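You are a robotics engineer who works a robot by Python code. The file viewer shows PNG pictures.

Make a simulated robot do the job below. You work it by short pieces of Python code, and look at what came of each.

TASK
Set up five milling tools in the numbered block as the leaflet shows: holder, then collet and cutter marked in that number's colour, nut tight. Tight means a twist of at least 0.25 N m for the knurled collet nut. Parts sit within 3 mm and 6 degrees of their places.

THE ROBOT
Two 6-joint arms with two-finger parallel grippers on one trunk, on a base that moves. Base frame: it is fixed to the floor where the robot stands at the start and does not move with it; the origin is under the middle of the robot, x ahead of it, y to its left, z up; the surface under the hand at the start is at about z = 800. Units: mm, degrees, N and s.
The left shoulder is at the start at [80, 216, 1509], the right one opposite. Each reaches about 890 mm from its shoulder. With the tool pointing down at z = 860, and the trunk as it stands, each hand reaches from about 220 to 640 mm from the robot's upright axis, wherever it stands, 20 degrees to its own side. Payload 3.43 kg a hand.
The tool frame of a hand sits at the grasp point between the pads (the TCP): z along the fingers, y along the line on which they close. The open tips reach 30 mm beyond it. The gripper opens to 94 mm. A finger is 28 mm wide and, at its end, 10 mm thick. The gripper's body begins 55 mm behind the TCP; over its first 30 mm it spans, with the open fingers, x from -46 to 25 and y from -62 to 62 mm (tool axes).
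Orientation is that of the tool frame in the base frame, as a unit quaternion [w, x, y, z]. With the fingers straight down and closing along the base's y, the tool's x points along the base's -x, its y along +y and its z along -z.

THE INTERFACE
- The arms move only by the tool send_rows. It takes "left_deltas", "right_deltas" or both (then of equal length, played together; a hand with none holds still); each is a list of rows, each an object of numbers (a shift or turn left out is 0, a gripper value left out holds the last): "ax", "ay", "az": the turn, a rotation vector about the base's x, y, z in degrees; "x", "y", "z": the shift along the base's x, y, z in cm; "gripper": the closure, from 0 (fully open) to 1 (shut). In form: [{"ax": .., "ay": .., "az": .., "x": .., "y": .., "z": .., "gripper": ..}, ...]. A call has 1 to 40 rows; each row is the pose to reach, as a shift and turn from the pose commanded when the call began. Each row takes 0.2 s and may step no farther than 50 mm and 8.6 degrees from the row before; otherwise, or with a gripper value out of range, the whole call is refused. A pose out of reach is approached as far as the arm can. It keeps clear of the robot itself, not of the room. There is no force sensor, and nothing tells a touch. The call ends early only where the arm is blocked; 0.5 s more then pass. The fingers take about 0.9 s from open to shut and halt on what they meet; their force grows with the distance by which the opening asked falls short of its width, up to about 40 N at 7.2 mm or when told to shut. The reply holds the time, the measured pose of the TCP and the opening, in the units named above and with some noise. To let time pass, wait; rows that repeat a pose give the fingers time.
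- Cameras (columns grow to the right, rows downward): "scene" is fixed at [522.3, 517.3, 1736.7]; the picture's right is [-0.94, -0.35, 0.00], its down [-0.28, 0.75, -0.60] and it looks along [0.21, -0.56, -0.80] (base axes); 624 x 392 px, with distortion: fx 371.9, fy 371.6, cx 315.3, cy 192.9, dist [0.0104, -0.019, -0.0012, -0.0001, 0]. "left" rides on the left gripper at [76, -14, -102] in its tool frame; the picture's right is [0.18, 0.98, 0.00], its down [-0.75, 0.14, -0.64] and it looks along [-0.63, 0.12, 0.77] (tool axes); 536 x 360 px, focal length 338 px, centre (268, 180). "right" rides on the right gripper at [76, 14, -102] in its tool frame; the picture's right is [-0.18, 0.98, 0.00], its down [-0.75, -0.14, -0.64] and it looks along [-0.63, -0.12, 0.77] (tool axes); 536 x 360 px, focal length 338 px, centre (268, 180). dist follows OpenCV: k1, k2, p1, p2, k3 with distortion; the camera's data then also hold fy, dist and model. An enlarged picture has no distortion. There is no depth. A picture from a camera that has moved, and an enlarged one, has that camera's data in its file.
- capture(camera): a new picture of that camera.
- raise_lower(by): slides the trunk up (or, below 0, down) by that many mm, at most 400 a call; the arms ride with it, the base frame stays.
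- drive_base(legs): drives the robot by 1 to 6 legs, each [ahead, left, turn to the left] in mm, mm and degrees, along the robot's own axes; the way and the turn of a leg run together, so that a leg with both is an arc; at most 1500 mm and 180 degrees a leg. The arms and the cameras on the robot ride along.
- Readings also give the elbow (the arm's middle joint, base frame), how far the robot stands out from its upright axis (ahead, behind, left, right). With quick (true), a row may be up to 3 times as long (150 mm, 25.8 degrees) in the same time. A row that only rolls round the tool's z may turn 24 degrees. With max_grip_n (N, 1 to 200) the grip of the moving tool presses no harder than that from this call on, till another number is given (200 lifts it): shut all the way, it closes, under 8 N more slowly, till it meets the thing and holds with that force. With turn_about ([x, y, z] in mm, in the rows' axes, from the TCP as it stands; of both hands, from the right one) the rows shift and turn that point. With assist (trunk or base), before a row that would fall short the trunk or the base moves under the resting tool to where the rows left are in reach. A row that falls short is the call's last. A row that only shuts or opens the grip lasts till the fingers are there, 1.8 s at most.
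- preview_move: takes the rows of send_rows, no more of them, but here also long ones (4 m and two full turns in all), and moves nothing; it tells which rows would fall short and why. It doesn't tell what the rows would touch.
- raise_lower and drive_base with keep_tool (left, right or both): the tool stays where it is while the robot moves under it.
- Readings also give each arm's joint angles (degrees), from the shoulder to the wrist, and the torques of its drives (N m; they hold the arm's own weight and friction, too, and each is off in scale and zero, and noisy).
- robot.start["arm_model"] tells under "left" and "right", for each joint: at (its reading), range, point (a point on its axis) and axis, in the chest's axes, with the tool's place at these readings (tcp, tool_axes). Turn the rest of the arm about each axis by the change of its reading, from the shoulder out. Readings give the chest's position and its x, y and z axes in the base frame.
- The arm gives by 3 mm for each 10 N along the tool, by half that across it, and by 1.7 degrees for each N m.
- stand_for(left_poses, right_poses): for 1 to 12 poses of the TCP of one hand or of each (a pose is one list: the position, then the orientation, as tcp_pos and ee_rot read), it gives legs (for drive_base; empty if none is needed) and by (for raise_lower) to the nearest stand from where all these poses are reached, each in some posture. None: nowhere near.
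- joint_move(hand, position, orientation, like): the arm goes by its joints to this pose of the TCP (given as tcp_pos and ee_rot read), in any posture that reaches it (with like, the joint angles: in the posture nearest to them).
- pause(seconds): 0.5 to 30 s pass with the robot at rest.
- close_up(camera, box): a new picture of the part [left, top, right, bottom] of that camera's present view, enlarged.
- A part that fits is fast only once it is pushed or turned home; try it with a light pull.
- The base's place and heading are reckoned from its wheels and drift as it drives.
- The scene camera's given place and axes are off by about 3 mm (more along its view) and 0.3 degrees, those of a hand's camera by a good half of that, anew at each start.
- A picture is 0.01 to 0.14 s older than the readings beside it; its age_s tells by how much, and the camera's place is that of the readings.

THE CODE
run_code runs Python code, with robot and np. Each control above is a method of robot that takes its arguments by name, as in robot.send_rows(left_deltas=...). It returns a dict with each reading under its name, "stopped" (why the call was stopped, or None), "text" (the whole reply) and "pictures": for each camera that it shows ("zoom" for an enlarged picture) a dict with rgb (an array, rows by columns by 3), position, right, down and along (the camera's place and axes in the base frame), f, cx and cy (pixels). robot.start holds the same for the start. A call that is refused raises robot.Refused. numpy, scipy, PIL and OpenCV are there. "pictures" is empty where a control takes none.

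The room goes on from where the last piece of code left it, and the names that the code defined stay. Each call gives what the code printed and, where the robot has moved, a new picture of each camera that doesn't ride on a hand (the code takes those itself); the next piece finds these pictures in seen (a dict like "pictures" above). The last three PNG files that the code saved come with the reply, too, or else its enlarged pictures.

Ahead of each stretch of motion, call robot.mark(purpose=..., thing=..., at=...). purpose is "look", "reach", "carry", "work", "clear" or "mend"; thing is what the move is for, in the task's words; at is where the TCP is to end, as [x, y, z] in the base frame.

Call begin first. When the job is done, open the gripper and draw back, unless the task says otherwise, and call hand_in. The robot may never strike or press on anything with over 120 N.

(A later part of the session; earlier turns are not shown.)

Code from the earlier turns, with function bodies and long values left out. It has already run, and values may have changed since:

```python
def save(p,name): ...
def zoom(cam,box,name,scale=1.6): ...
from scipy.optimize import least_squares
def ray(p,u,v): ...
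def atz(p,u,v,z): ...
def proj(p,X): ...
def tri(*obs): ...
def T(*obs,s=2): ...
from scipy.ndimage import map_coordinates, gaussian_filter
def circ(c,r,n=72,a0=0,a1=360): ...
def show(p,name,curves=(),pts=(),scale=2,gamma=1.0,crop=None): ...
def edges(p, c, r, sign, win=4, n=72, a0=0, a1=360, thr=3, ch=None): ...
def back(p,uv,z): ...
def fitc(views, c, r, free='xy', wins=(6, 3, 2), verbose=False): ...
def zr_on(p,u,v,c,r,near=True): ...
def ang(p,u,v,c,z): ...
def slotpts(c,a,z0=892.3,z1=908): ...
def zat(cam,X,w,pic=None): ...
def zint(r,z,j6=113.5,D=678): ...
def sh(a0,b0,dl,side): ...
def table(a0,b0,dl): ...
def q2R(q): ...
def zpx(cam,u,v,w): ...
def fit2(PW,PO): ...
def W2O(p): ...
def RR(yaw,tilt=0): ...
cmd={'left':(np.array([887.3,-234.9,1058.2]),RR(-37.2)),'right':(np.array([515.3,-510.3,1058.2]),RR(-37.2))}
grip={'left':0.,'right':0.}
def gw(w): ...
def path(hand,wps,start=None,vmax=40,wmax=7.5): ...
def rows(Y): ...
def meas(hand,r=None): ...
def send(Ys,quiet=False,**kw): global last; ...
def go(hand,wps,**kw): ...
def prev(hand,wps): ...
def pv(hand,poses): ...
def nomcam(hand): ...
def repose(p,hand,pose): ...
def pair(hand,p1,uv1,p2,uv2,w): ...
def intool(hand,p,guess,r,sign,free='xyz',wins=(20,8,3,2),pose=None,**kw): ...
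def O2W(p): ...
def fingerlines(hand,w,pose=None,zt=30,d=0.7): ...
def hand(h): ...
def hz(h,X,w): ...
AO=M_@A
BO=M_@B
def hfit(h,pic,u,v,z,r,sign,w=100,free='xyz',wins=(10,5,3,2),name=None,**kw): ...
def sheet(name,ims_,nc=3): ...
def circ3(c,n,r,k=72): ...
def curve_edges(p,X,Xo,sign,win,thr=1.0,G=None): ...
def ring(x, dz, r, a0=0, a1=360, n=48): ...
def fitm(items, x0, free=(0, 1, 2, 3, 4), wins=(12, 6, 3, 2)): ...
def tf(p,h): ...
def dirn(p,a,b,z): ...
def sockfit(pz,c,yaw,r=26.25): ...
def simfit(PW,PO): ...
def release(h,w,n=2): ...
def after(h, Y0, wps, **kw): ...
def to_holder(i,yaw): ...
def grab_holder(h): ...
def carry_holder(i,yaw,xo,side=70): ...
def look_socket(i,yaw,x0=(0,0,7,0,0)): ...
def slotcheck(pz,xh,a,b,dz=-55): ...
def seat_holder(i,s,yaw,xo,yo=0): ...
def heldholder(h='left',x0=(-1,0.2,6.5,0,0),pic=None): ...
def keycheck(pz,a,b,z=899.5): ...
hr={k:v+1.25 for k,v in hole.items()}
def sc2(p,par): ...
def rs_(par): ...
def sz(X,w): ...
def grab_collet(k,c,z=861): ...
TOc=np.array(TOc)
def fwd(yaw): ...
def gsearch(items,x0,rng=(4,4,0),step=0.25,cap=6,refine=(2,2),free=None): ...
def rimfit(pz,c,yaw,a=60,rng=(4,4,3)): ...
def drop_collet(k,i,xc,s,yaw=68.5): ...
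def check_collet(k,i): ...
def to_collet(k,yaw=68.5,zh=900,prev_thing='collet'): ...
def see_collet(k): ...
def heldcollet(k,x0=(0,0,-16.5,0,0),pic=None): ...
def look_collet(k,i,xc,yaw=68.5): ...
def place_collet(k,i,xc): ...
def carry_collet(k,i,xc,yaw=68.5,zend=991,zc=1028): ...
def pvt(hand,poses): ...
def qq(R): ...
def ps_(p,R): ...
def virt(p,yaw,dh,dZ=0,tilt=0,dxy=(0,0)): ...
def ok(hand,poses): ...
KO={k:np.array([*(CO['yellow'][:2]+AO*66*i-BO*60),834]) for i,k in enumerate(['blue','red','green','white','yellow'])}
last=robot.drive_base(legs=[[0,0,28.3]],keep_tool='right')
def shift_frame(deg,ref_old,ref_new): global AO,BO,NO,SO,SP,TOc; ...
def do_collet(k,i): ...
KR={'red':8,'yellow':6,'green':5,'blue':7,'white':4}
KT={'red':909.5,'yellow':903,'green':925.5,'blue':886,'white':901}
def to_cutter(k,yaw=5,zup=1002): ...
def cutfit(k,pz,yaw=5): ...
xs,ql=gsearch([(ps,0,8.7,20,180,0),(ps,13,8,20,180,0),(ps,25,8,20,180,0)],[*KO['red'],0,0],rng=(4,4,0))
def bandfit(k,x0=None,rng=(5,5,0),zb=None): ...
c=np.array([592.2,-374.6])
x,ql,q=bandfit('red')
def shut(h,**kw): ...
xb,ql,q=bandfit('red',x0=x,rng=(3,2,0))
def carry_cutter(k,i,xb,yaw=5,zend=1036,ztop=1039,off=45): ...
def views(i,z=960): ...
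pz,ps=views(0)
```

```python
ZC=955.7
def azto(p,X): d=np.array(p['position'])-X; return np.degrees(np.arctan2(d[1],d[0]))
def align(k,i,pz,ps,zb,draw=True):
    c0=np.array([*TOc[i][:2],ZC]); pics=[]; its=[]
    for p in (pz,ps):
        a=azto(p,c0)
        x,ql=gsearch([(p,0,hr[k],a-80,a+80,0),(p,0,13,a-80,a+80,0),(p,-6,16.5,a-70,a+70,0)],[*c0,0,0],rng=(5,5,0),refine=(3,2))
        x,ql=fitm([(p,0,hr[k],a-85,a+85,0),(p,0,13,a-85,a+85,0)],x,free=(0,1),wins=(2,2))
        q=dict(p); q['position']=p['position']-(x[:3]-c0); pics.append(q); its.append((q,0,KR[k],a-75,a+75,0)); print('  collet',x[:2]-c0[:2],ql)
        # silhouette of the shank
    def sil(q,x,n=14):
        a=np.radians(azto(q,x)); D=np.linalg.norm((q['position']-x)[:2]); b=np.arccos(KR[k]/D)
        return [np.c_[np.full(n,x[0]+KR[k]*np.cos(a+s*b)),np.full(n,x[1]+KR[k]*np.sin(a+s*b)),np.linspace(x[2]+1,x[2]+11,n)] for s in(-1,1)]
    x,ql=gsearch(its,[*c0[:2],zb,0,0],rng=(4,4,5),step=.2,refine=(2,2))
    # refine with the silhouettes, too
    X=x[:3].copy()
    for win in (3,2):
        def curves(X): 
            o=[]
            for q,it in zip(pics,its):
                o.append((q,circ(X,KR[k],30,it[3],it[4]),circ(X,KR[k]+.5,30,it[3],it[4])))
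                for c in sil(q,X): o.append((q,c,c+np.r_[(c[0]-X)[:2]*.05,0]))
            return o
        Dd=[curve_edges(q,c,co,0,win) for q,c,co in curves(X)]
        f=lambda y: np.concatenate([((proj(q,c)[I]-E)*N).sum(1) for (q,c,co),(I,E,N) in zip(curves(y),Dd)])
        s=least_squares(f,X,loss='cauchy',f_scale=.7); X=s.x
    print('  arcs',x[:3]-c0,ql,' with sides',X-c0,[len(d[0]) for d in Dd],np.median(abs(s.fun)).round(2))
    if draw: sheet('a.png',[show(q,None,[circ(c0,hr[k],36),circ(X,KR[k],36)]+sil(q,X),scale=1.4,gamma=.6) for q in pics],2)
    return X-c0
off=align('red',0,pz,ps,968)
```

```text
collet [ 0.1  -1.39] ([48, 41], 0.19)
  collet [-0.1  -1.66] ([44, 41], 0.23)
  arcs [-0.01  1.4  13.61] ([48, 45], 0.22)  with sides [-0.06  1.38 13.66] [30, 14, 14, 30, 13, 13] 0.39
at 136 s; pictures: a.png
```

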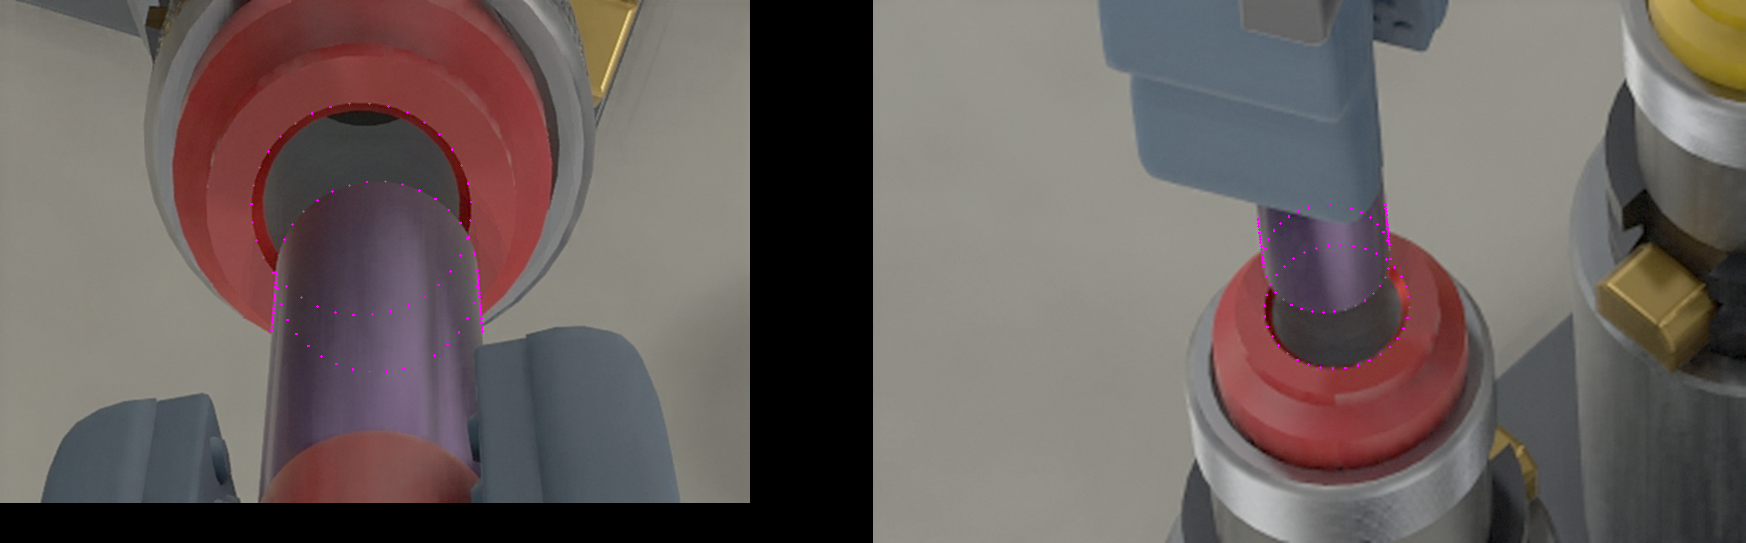

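```python
def nudge(h,d,v=4,**kw): return go(h,[dict(p=cmd[h][0]+np.array(d,float),v=v)],**kw)
nudge('right',[0,-1.3,-10])
pz,ps=views(0); off=align('red',0,pz,ps,ZC+3.5)
```

```text
right 3 rows t 136.6 cmd [ 748.99   91.51 1029.  ] err [ 0.81  0.89 -2.5 ] [ 0.   -0.11 -0.07] w 15.4 
   q [-43.3, 24.9, 0.0, 78.7, -0.1, -103.4, 28.5] tq [0.23, 18.25, 0.14, 6.37, -0.06, -0.1, 0.04] Z 1509.8
  collet [-0.24 -0.96] ([48, 44], 0.19)
  collet [-0.11 -1.66] ([47, 41], 0.19)
  arcs [ 0.09 -0.03 -2.17] ([42, 37], 0.63)  with sides [ 0.47 -0.33 -2.88] [23, 10, 13, 24, 14, 8] 0.48
at 137 s; pictures: scene, a.png
```

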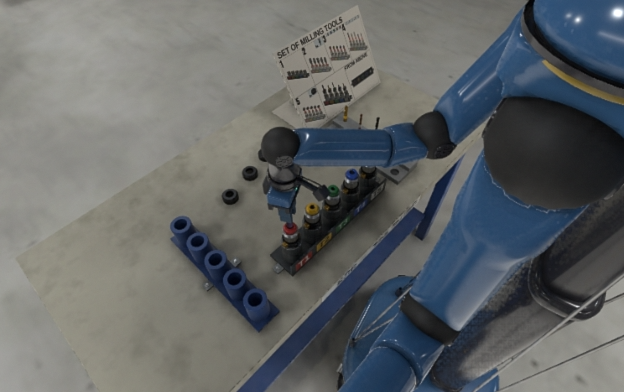

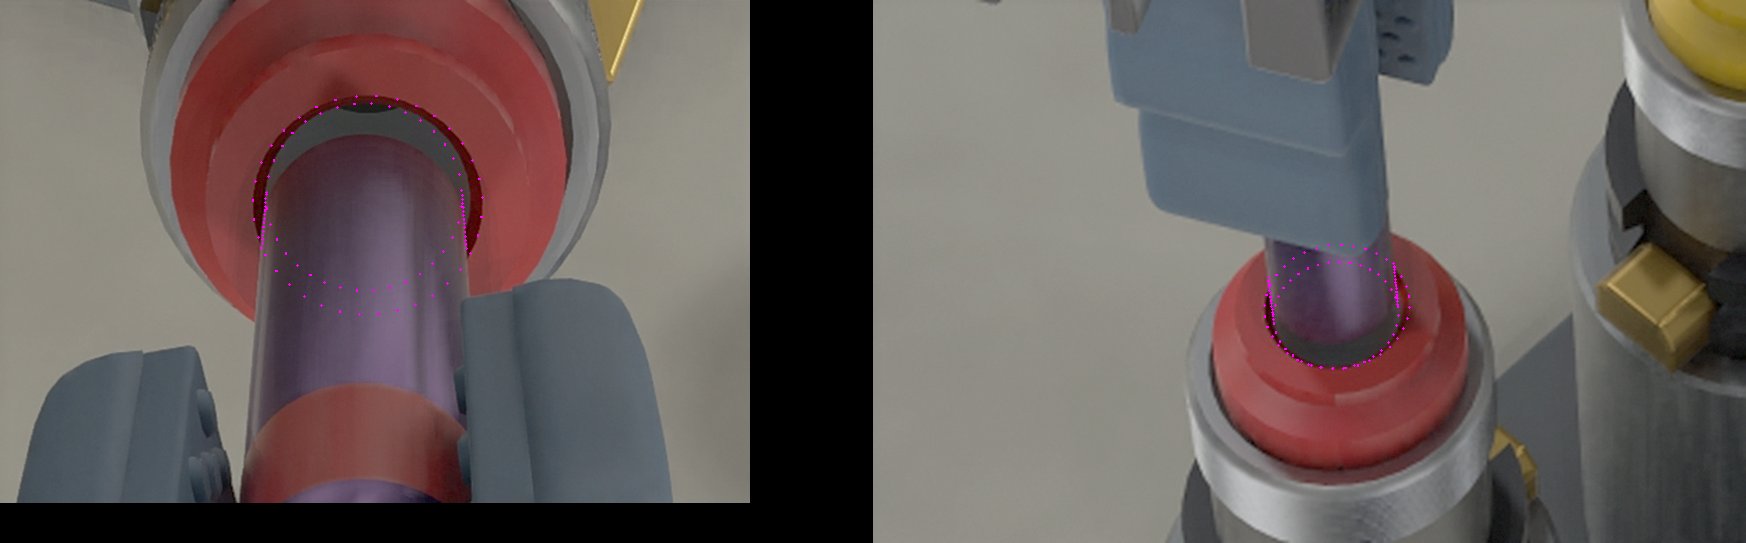

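```python
def align(k,i,pz,ps,zb,zr=2,draw=True):
    c0=np.array([*TOc[i][:2],ZC]); pics=[]; its=[]; cc=[]
    for p in (pz,ps):
        a=azto(p,c0)
        x,ql=gsearch([(p,0,hr[k],a-80,a+80,0),(p,0,13,a-80,a+80,0),(p,-6,16.5,a-70,a+70,0)],[*c0,0,0],rng=(5,5,0),refine=(3,2))
        x,ql=fitm([(p,0,hr[k],a-85,a+85,0),(p,0,13,a-85,a+85,0)],x,free=(0,1),wins=(2,2))
        q=dict(p); q['position']=p['position']-(x[:3]-c0); pics.append(q); its.append((q,0,KR[k],a-75,a+75,0)); cc.append((x[:2]-c0[:2],ql[1]))
    def sil(q,x,n=14):
        a=np.radians(azto(q,x)); D=np.linalg.norm((q['position']-x)[:2]); b=np.arccos(KR[k]/D)
        return [np.c_[np.full(n,x[0]+KR[k]*np.cos(a+s*b)),np.full(n,x[1]+KR[k]*np.sin(a+s*b)),np.linspace(x[2]+1,x[2]+11,n)] for s in(-1,1)]
    def curves(X): 
        o=[]
        for q,it in zip(pics,its):
            o.append((q,circ(X,KR[k],30,it[3],it[4]),circ(X,KR[k]+.5,30,it[3],it[4])))
            for c in sil(q,X): o.append((q,c,c+np.r_[(c[0]-X)[:2]*.05,0]))
        return o
    x,ql=gsearch(its,[*c0[:2],zb,0,0],rng=(4,4,zr),step=.2,refine=(2,2)); X=x[:3].copy()
    for win in (3,2):
        Dd=[curve_edges(q,c,co,0,win) for q,c,co in curves(X)]
        f=lambda y: np.concatenate([((proj(q,c)[I]-E)*N).sum(1) for (q,c,co),(I,E,N) in zip(curves(y),Dd)])
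        s=least_squares(f,X,loss='cauchy',f_scale=.7); X=s.x
    print('  collet',cc,'\n  arcs',x[:3]-c0,ql,' with sides',X-c0,[len(d[0]) for d in Dd],np.median(abs(s.fun)).round(2))
    if draw: sheet('a.png',[show(q,None,[circ(c0,hr[k],36),circ(X,KR[k],36)]+sil(q,X),scale=1.4,gamma=.6) for q in pics],2)
    return X-c0
off=align('red',0,pz,ps,ZC+3.5)
```

```text
collet [(array([-0.24, -0.96]), 0.19), (array([-0.11, -1.66]), 0.19)] 
  arcs [-0.58  1.35  0.32] ([18, 39], 0.51)  with sides [-0.42  1.16 -0.25] [17, 12, 4, 27, 14, 9] 0.66
at 137 s; pictures: a.png
```

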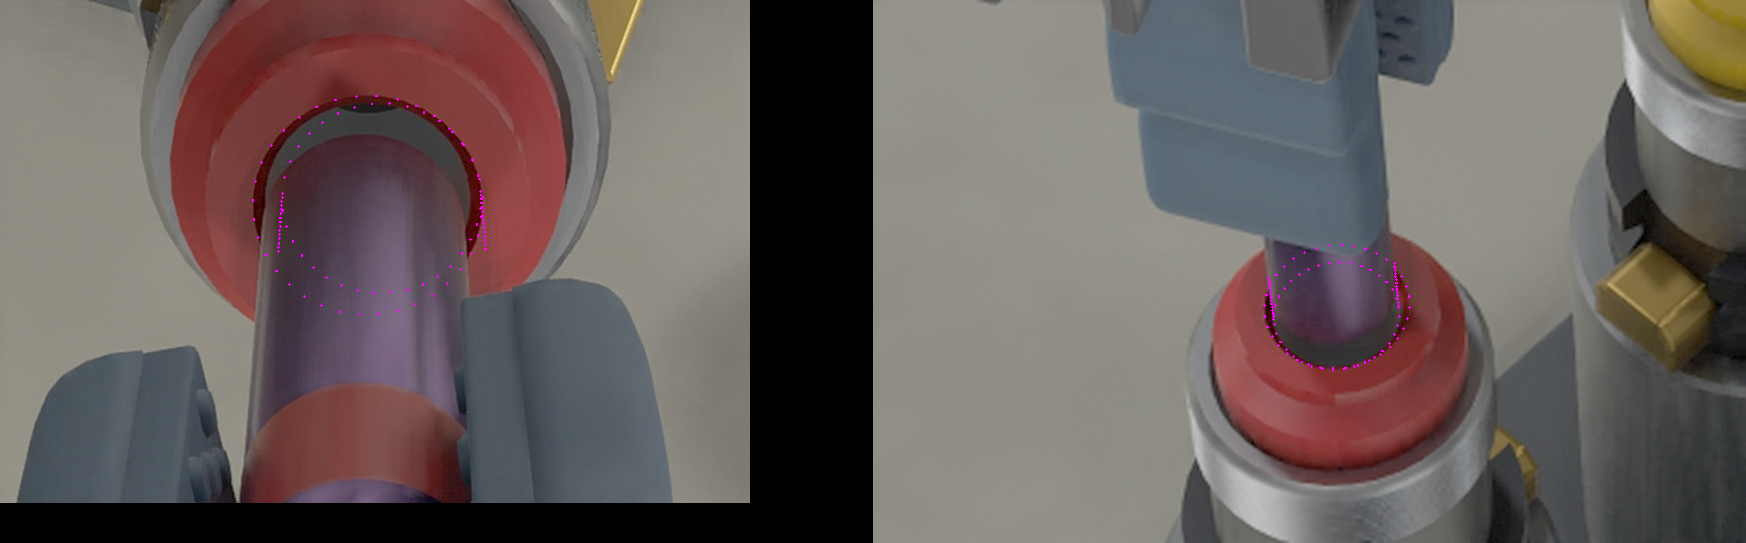

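```python
robot.mark(purpose='work',thing='red cutter',at=[749,91.5,992])
nudge('right',[0,0.1,-9],v=3)
pz,ps=views(0); sheet('a.png',[show(p,None,scale=1.4,gamma=.6) for p in(pz,ps)],2)
```

```text
right 3 rows t 137.6 cmd [ 748.99   91.61 1020.  ] err [ 0.81  1.59 -0.1 ] [ 0.   -0.11 -0.07] w 15.4 
   q [-43.3, 24.7, 0.0, 77.3, -0.1, -101.9, 28.5] tq [0.89, 18.58, 0.14, 6.03, -0.16, -0.06, 0.09] Z 1509.8
at 138 s; pictures: scene, a.png
```

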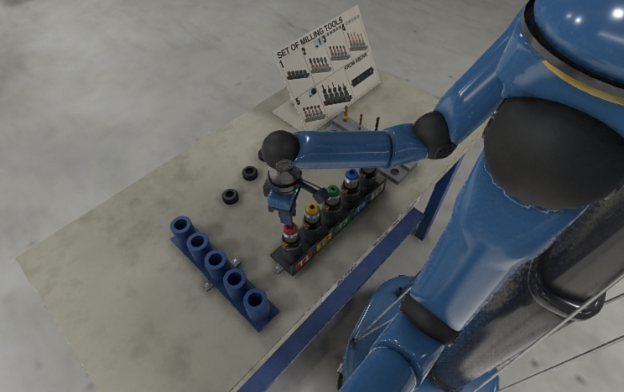

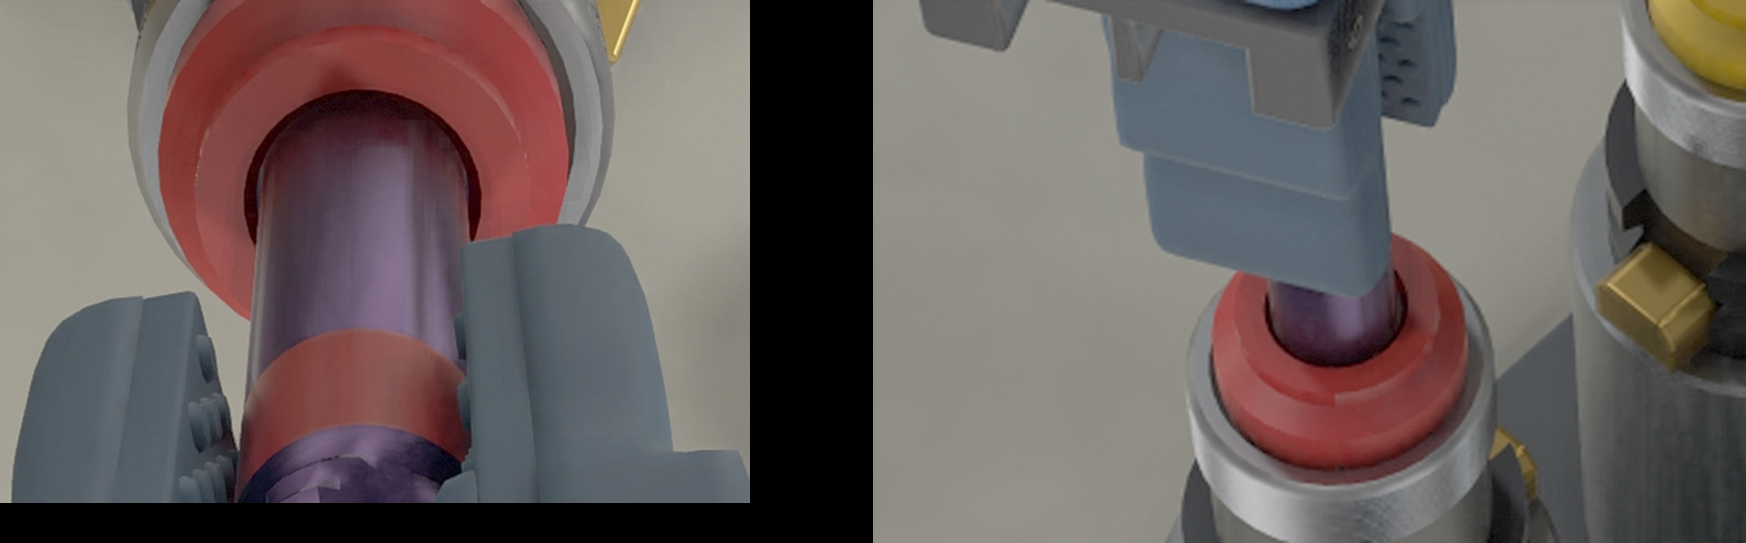

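```python
nudge('right',[0,0,-29],v=6)
pz,ps=views(0); sheet('a.png',[show(p,None,scale=1.4,gamma=.6) for p in(pz,ps)],2)
print(bandfit('red',x0=xb,rng=(1,1,0))[:2])
```

```text
right 5 rows t 138.9 cmd [748.99  91.61 991.  ] err [0.61 1.09 0.  ] [ 0.   -0.11 -0.07] w 15.4 
   q [-43.3, 24.5, 0.0, 72.7, -0.1, -97.1, 28.5] tq [0.54, 17.8, 0.01, 6.42, -0.18, -0.05, 0.07] Z 1509.8
(array([ -0.6 ,  -0.26, -17.  ,   0.  ,   0.  ]), ([42, 46], 0.35))
at 139 s; pictures: scene, a.png
```

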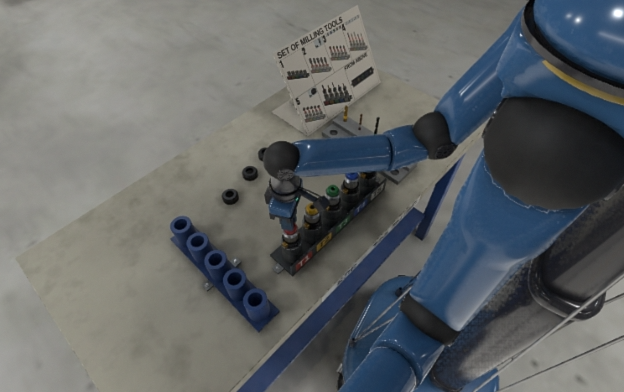

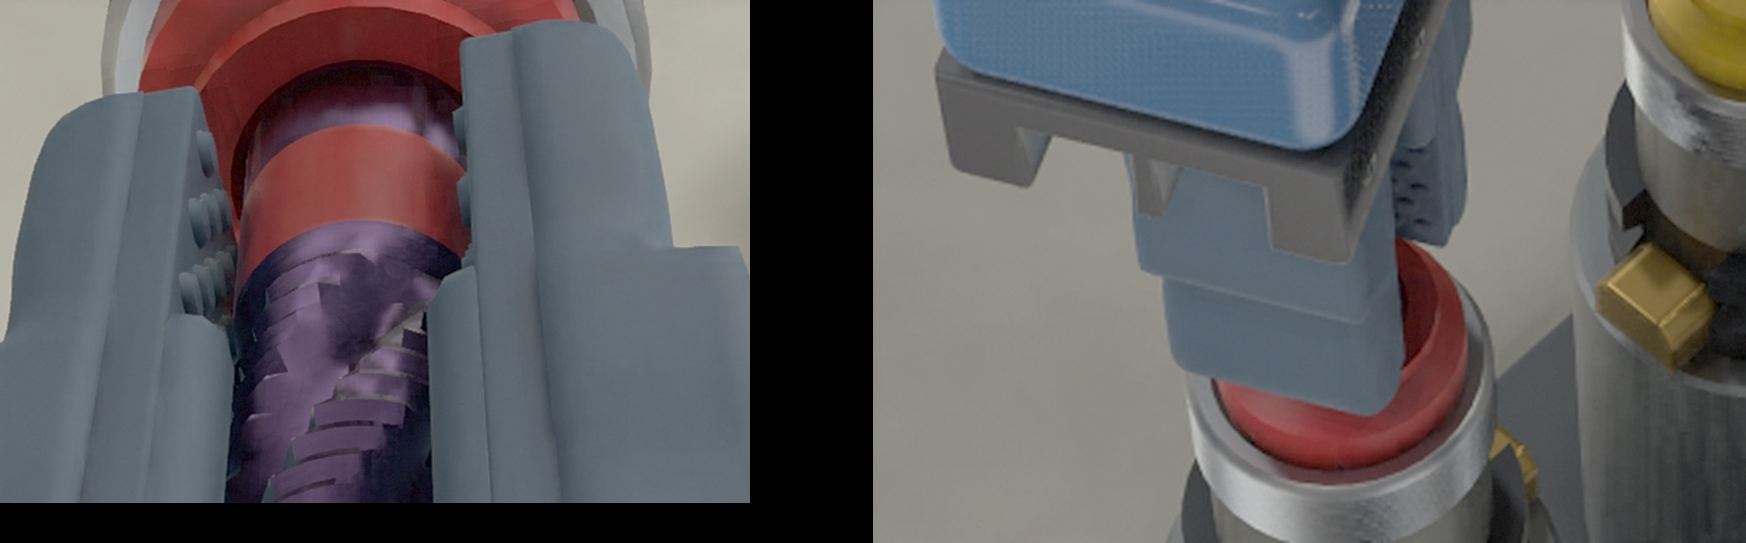

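```python
robot.mark(purpose='clear',thing='red cutter',at=[749,91.5,1060])
send({'right':release('right',30)})
def seated(k,i):
    pz=hz('right',[*TOc[i][:2],960],150); a=azto(pz,TOc[i])
    x,ql=gsearch([(pz,0,hr[k],a-70,a+70,0),(pz,0,13,a-60,a+60,0),(pz,-6,16.5,a-50,a+50,0)],[*TOc[i][:2],ZC,0,0],rng=(4,4,0))
    b,q2=gsearch([(pz,0,KR[k]+.1,a-65,a+65,0),(pz,12,KR[k]+.1,a-65,a+65,0)],[*x[:2],ZC+3,0,0],rng=(0,0,9),free=[2])
    print('collet',x[:3],ql,'band above collet',round(b[2]-ZC,1),q2)
    show(pz,'a.png',[ring(x,0,hr[k],n=36),ring(b,0,KR[k],n=36),ring(b,12,KR[k],n=36)],gamma=.6); return b[2]-ZC
seated('red',0)
```

```text
right 1 rows t 139.7 cmd [748.99  91.61 991.  ] err [0.11 0.99 0.1 ] [ 0.   -0.11 -0.07] w 30.4 
   q [-43.3, 24.4, 0.0, 72.7, -0.1, -97.1, 28.5] tq [0.24, 18.44, 0.47, 5.33, -0.1, -0.18, 0.17] Z 1509.8
collet [748.47  91.52 955.7 ] ([48, 48, 46], 0.3) band above collet 0.6 ([48, 46], 0.42)
at 140 s; pictures: scene, a.png
```

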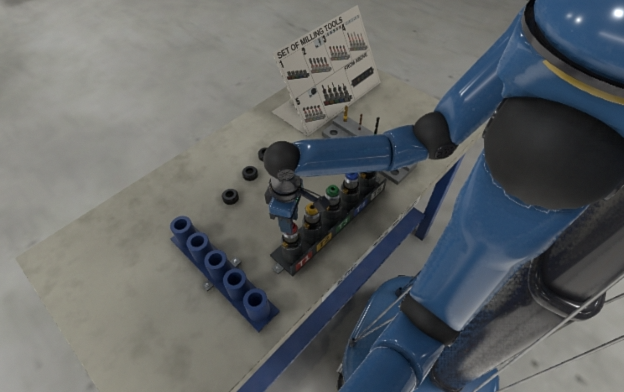

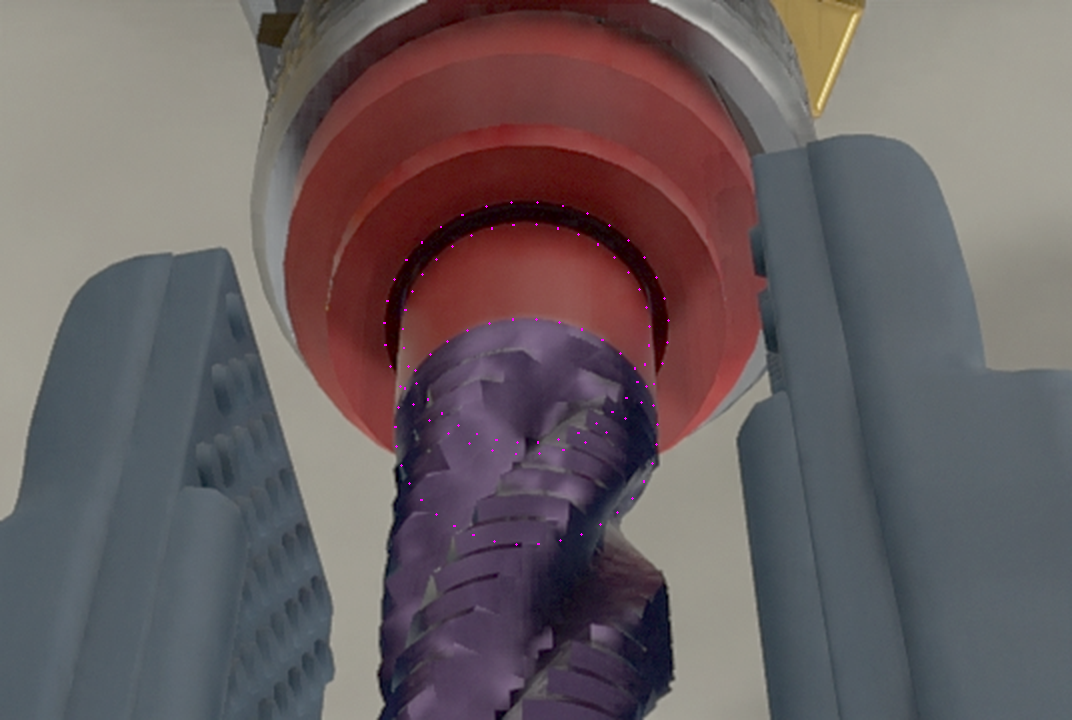

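```python
for k in KO: KO[k]=KO[k]+[-1.0,-0.3,0]
def to_cutter(k,yaw=5):
    P=cmd['right'][0]; c=KO[k]; zh=KT[k]+40; ex=P[:2]+34*fwd(5); d=c[:2]-ex; L=np.linalg.norm(d)
    robot.mark(purpose='reach',thing=k+' cutter',at=[float(c[0]),float(c[1]),876])
    w=[dict(p=[*ex,1008],v=17),dict(p=[*(c[:2]-d/L*10),max(zh+22,990)],R=RR(yaw),g=gw(2*KR[k]+18),v=38),dict(p=[*c[:2],zh],v=13)]
    print(pvt('right',[(x['p'],RR(yaw)) for x in w]+[([*c[:2],876],RR(yaw))])); go('right',w)
    pz=hz('right',c+[0,0,30],170); a0,a1=yaw+180-80,yaw+180+65
    x,ql=gsearch([(pz,0,KR[k]+1,a0,a1,0),(pz,13,KR[k]+.1,a0,a1,0),(pz,25,KR[k]+.1,a0,a1,0)],[*c,0,0],rng=(5,5,0)); print(k,'pred',c,'seen',x[:3],ql)
    show(pz,'c.png',[ring(x,0,KR[k]+1,n=24),ring(x,13,KR[k],n=24),ring(x,25,KR[k],n=24),ring(x,KT[k]-834,KR[k],n=24)],scale=1.4,gamma=.6); return x[:3]
def grab_cutter(k,x):
    c=(x[:2]+KO[k][:2])/2
    go('right',[dict(p=[*c,915],v=15),dict(p=[*c,876],v=14,g=gw(2*KR[k]+12))])
    xb,ql,q=bandfit(k); print('before',xb[:3],ql)
    if abs(xb[0])>2.6 or abs(xb[1])>2.2: show(q,'a.png',[ring(xb,0,KR[k]),ring(xb,-12,KR[k])],gamma=.6); return None
    shut('right'); xb,ql,q=bandfit(k,x0=xb,rng=(3,3,0)); print('after',xb[:3],ql); show(q,'b.png',[ring(xb,0,KR[k],n=24),ring(xb,-12,KR[k],n=24)],scale=1.4,gamma=.6); return xb
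xk=to_cutter('yellow')
if np.linalg.norm(xk[:2]-KO['yellow'][:2])<5:
    xb=grab_cutter('yellow',xk)
```

```text
every row is in reach
right 20 rows t 144.2 cmd [ 775.15 -447.07  943.  ] err [-1.15  0.67  0.6 ] [ 0.    0.   -0.07] w 30.4 
   q [20.5, 27.8, 0.0, 58.6, 0.0, -86.3, -35.3] tq [0.09, 18.32, 0.23, 6.04, -0.1, -0.13, 0.16] Z 1509.8
yellow pred [ 775.15 -447.07  834.  ] seen [ 774.99 -450.48  834.  ] ([48, 48, 48], 0.18)
right 4 rows t 145.7 cmd [ 775.07 -448.78  876.  ] err [-0.77  0.08 -2.  ] [ 0.11  0.12 -0.07] w 24.5 
   q [20.7, 34.7, 0.0, 33.4, 0.0, -68.3, -35.5] tq [0.18, 19.27, -0.12, 4.7, -0.05, -0.2, 0.15] Z 1509.8
before [  1.47  -2.29 -17.  ] ([47, 48], 0.32)
at 146 s; pictures: scene, c.png, a.png
```

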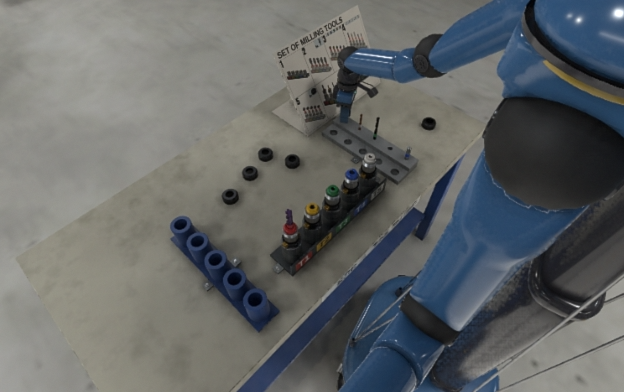

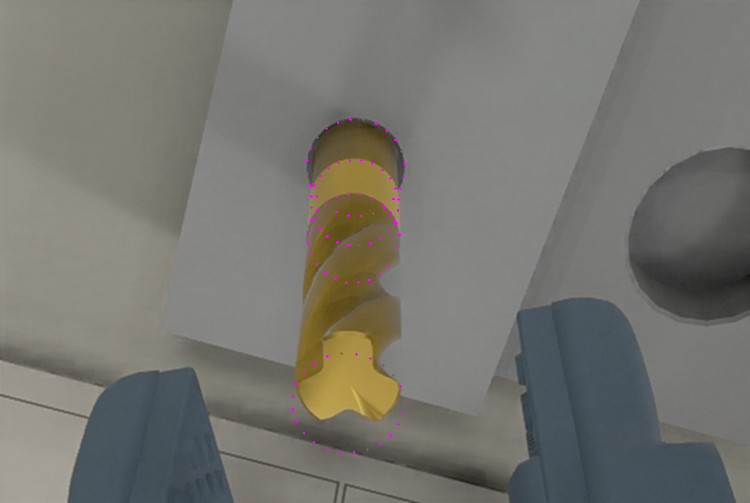

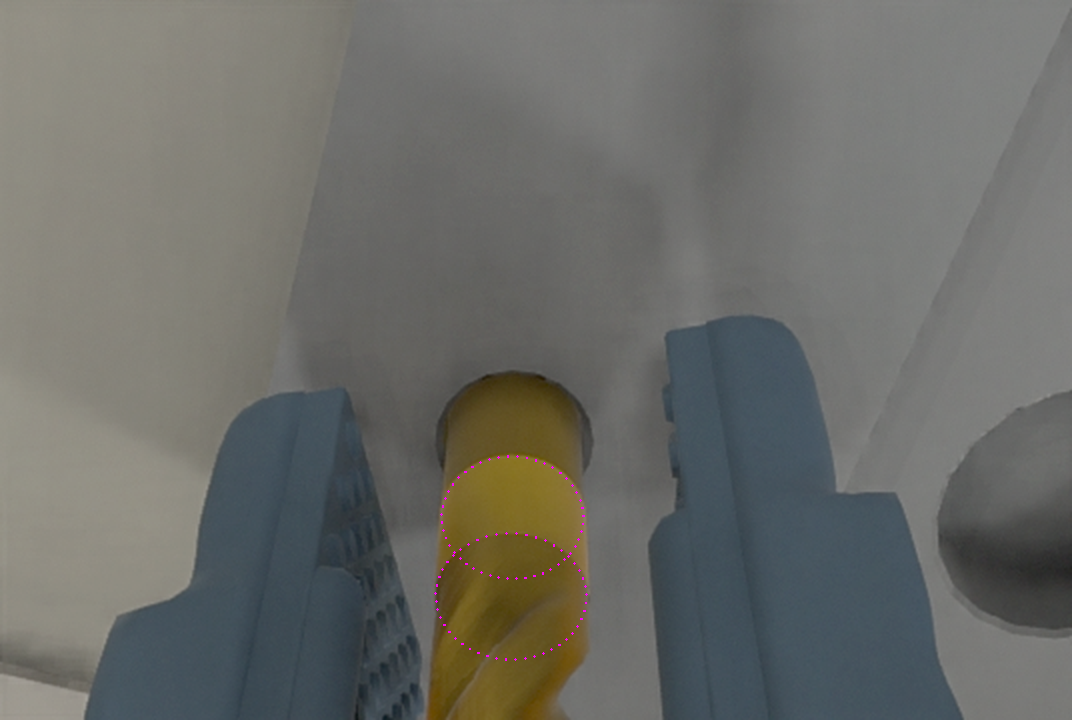

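```python
def shut_at(h,d):
    Y=np.zeros((2,7)); Y[:,:3]=d; Y[0,6]=grip[h]; Y[1,6]=1; return send({h:Y})
KT['yellow']=899
shut_at('right',[0.2,-1.6,0]); xb,ql,q=bandfit('yellow',x0=[1.4,-.3,-17,0,0],rng=(3,3,0)); print(xb,ql)
def predict_off(k,i,xb,pz,zbot=-69.7):
    a=azto(pz,TOc[i]); c0=np.array([*TOc[i][:2],ZC])
    x,ql=gsearch([(pz,0,hr[k],a-80,a+80,0),(pz,0,13,a-80,a+80,0),(pz,-6,16.5,a-70,a+70,0)],[*c0,0,0],rng=(5,5,0),refine=(3,2))
    P=cmd['right'][0]; return np.r_[P[:2]+xb[0]*fwd(5)+xb[1]*fwd(95)-x[:2],P[2]+zbot-ZC],x
if 10<last['right_gripper_width']<13:
    xb[0]-=1.0
    carry_cutter('yellow',1,xb,zend=1034,ztop=1039,off=40)
    pz,ps=views(1); print(predict_off('yellow',1,xb,pz)[0]); off=align('yellow',1,pz,ps,ZC+10,zr=3)
```

```text
right 2 rows t 146.6 cmd [ 775.27 -450.38  876.  ] err [-0.47  0.48 -1.6 ] [ 0.11  0.12 -0.07] w 11.4 
   q [20.8, 35.3, 0.0, 32.5, 0.0, -67.9, -35.6] tq [0.43, 19.04, 0.16, 4.9, -0.07, -0.22, 0.15] Z 1509.8
[  0.37  -0.38 -17.     0.     0.  ] ([40, 39], 0.34)
every row is in reach
right 21 rows t 151.2 cmd [ 717.59   19.   1034.  ] err [ 0.01  2.6  -1.6 ] [ 0.11  0.12 -0.07] w 11.4 
   q [-37.8, 14.7, 0.0, 94.6, 0.2, -109.3, 23.1] tq [0.37, 14.0, 0.3, 5.39, -0.04, -0.04, 0.15] Z 1509.8
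[-1.78  1.6   8.6 ]
  collet [(array([ 1.73, -1.59]), 0.32), (array([ 0.14, -0.56]), 0.3)] 
  arcs [-0.67  1.72  8.56] ([46, 48], 0.19)  with sides [-0.71  1.74  8.64] [29, 14, 13, 30, 14, 14] 0.34
at 151 s; pictures: scene, a.png
```

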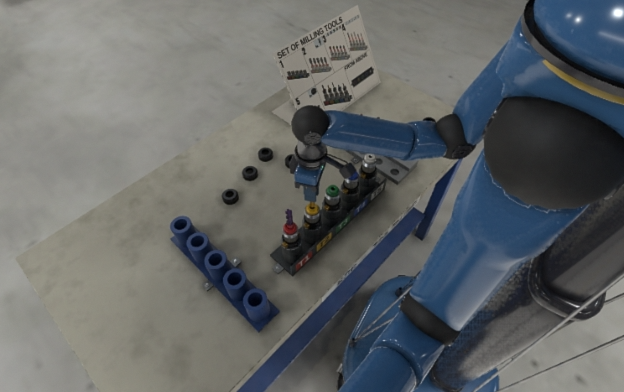

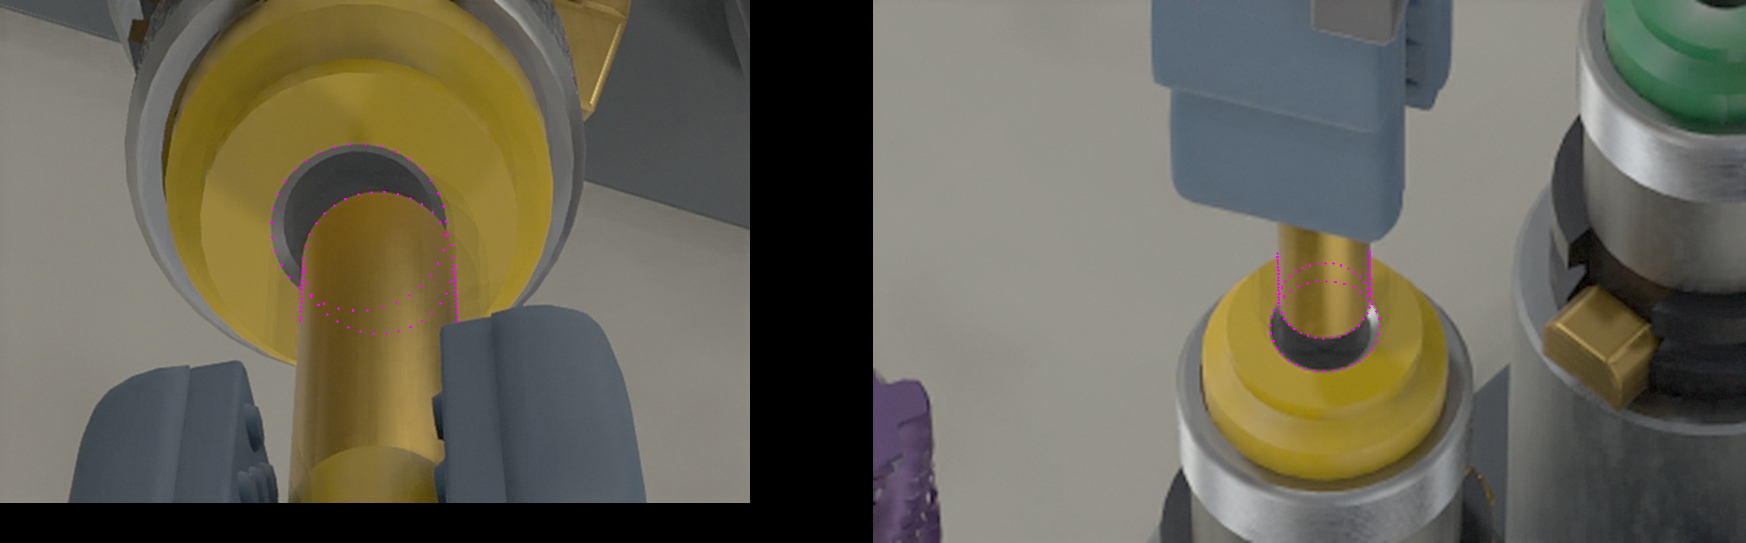

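```python
def track(k,i,prior,draw=True):
    pz,ps=views(i); c0=np.array([*TOc[i][:2],ZC]); pics=[]
    for p in (pz,ps):
        a=azto(p,c0)
        x,ql=gsearch([(p,0,hr[k],a-80,a+80,0),(p,0,13,a-80,a+80,0),(p,-6,16.5,a-70,a+70,0)],[*c0,0,0],rng=(5,5,0),refine=(3,2))
        x,ql=fitm([(p,0,hr[k],a-85,a+85,0),(p,0,13,a-85,a+85,0)],x,free=(0,1),wins=(2,2))
        q=dict(p); q['position']=p['position']-(x[:3]-c0); pics.append(q)
    rowsA=[];rb=[];cur=[]
    for q,(z0,z1) in zip(pics,((8,24),(4,15))):
        a=np.radians(azto(q,c0)); t=np.array([-np.sin(a),np.cos(a)]); rgb=255*(q['rgb']/255.)**.6
        G=[gaussian_filter(rgb[...,j],1,order=(0,1)) for j in range(3)]
        us=np.arange(-3.5,3.5,.05); sc=[]
        def lines(u): return [np.c_[np.tile(c0[:2]+prior[:2]+t*(u+s*KR[k]),(20,1)),c0[2]+prior[2]+np.linspace(z0,z1,20)] for s in(-1,1)]
        for u in us:
            v=0
            for L in lines(u):
                U=proj(q,L); g=np.linalg.norm([map_coordinates(g_,[U[:,1]-.5,U[:,0]-.5],order=1) for g_ in G],axis=0); v+=np.sqrt(g).mean()
            sc.append(v)
        u=us[np.argmax(gaussian_filter(np.array(sc),1))]; rowsA.append(t); rb.append(u); cur.append(lines(u))
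    d=prior[:2]+np.linalg.solve(np.array(rowsA),rb); print('  offset',d,'prior',prior)
    if draw: sheet('a.png',[show(q,None,[circ(c0,hr[k],24),circ([*(c0[:2]+d),c0[2]+prior[2]],KR[k],24)]+c,scale=1.4,gamma=.6) for q,c in zip(pics,cur)],2)
    return d
nudge('right',[0.7,-1.6,-5],v=3)
d=track('yellow',1,np.array([0,0,3.6]))
```

```text
right 2 rows t 151.9 cmd [ 718.29   17.4  1029.  ] err [-0.59  1.2  -2.3 ] [ 0.1   0.23 -0.07] w 11.4 
   q [-37.4, 14.6, 0.0, 93.8, 0.1, -108.5, 22.7] tq [0.44, 14.71, 0.46, 6.06, -0.02, -0.06, 0.02] Z 1509.8
  offset [ 1.06 -1.96] prior [0.  0.  3.6]
at 152 s; pictures: scene, a.png
```

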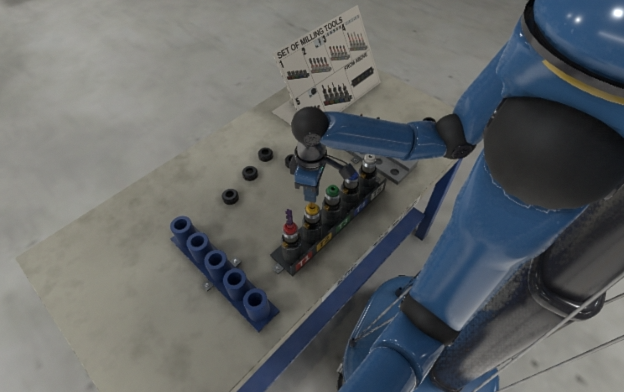

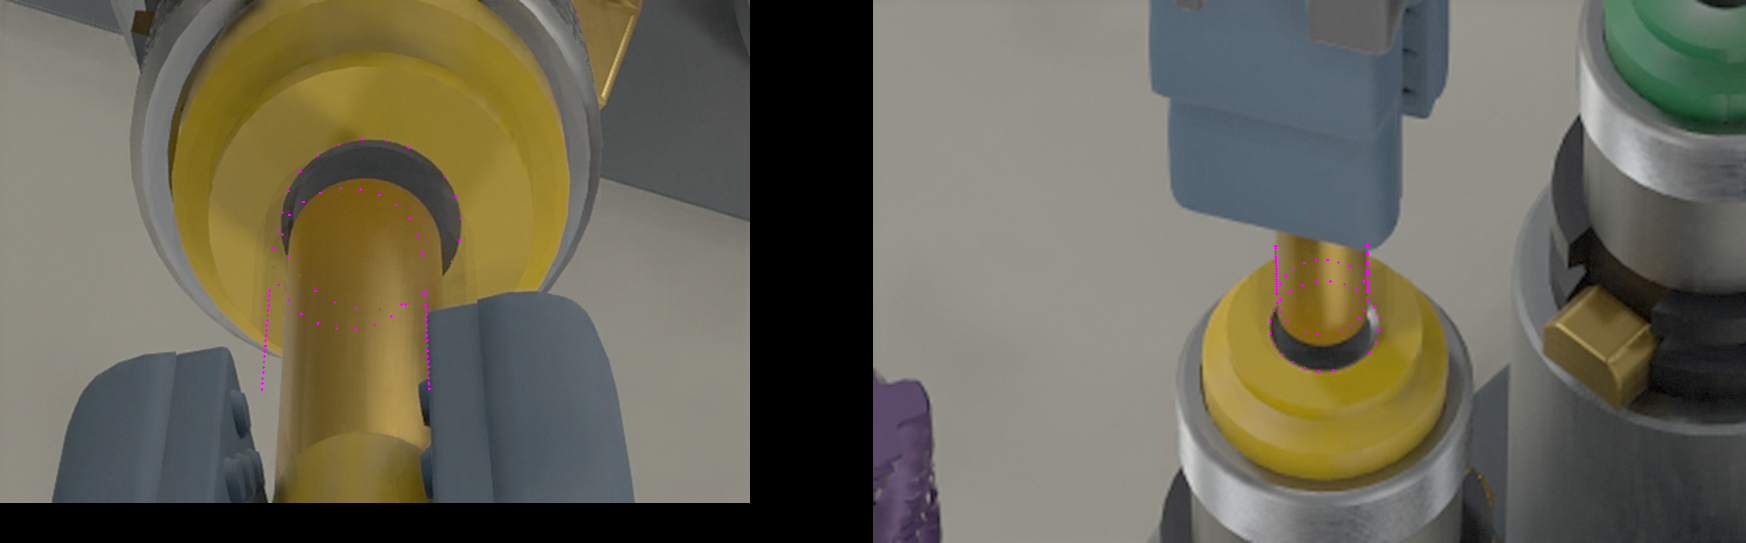

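```python
def insert(k,i,d=(0,0)):
    P=cmd['right'][0]; robot.mark(purpose='work',thing=k+' cutter',at=[float(P[0]),float(P[1]),990])
    q0=np.array(last['right_joint torques'])
    go('right',[dict(p=[P[0]+d[0],P[1]+d[1],1019.5],v=3.5)])
    pz,ps=views(i); sheet('a.png',[show(p,None,scale=1.4,gamma=.6) for p in(pz,ps)],2)
    return last['right_tcp_pos'][2]-1019.5, last['right_joint torques'][3]
print(insert('yellow',1))
```

```text
right 3 rows t 152.8 cmd [ 718.29   17.4  1019.5 ] err [1.01 0.5  0.1 ] [ 0.22  0.24 -0.07] w 11.4 
   q [-37.2, 14.3, 0.0, 92.7, 0.3, -107.2, 22.5] tq [1.06, 14.86, 0.58, 5.67, -0.31, -0.09, 0.11] Z 1509.8
(0.10000000000002274, 5.67)
at 153 s; pictures: scene, a.png
```

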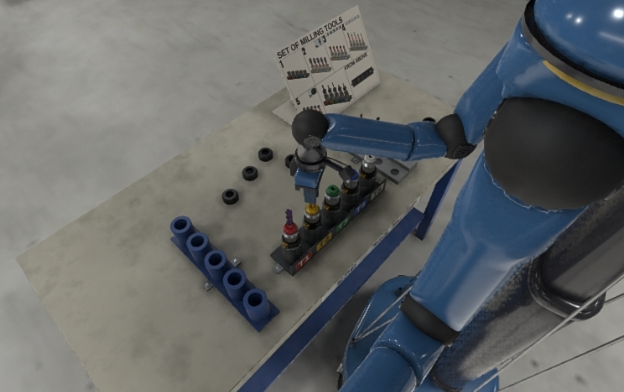

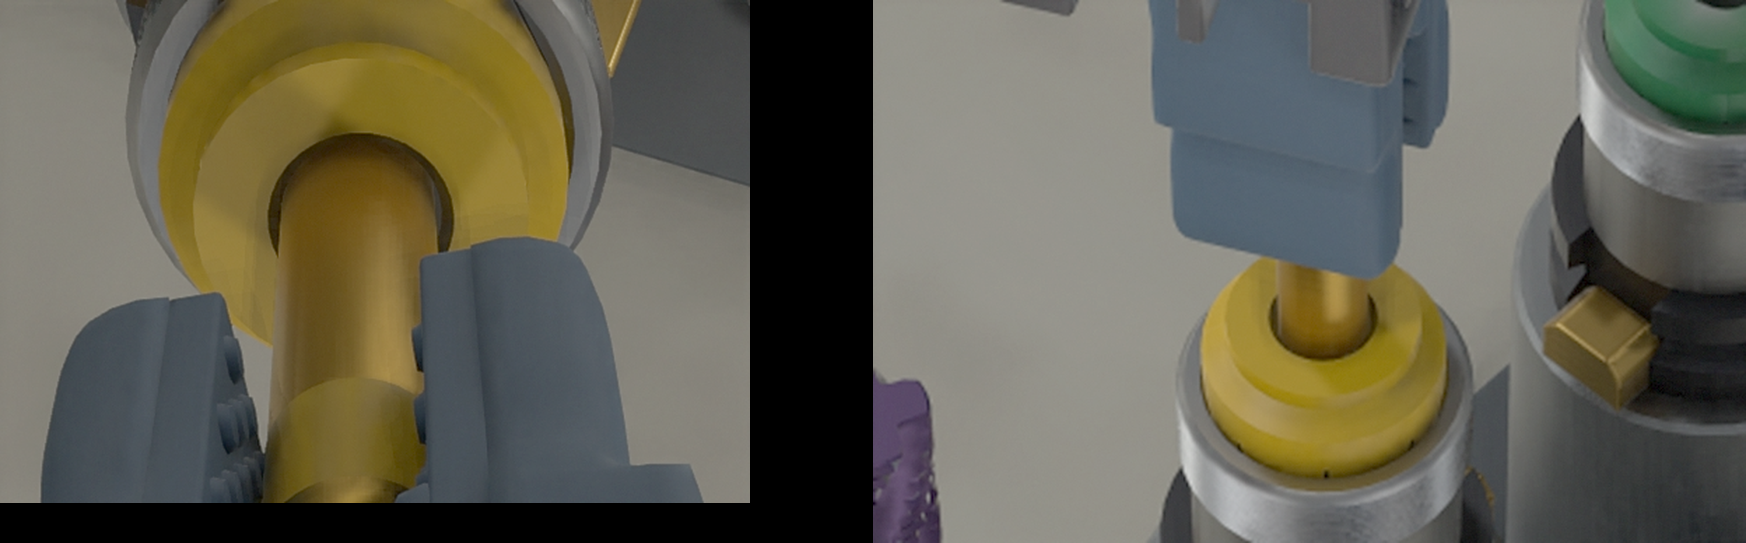

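```python
def finish_cutter(k,i,z=990):
    P=cmd['right'][0]; go('right',[dict(p=[P[0],P[1],z],v=7)])
    if last['right_tcp_pos'][2]-z>4: print('blocked'); return None
    robot.mark(purpose='clear',thing=k+' cutter',at=[float(P[0]+34),float(P[1]+3),1008])
    send({'right':release('right',2*KR[k]+15)},quiet=True); return seated(k,i)
b=finish_cutter('yellow',1)
if b is not None and b<2.5:
    for k in ('green','white'): KO[k]=KO[k]+[0,-0.8,0]
    xk=to_cutter('green')
    if np.linalg.norm(xk[:2]-KO['green'][:2])<5:
        P=cmd['right'][0]
```

```text
right 4 rows t 154.0 cmd [718.29  17.4  990.  ] err [-0.79  1.2  -0.4 ] [ 0.11  0.12 -0.07] w 11.4 
   q [-37.4, 13.6, 0.0, 88.3, 0.1, -102.0, 22.6] tq [0.43, 14.63, 0.56, 5.65, -0.11, -0.13, 0.17] Z 1509.8
collet [718.22  17.28 955.7 ] ([48, 48, 48], 0.36) band above collet 0.9 ([48, 45], 0.47)
every row is in reach
right 15 rows t 158.1 cmd [ 652.65 -398.71  965.5 ] err [-0.25 -0.79 -2.9 ] [-0.11 -0.12  0.04] w 27.1 
   q [23.6, 5.0, 0.0, 94.8, 0.0, -99.7, -38.3] tq [-0.21, 11.01, 0.06, 6.03, -0.2, -0.15, 0.11] Z 1509.8
green pred [ 652.65 -398.71  834.  ] seen [ 653.13 -399.46  834.  ] ([45, 46, 48], 0.27)
at 158 s; pictures: scene, a.png, c.png
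```

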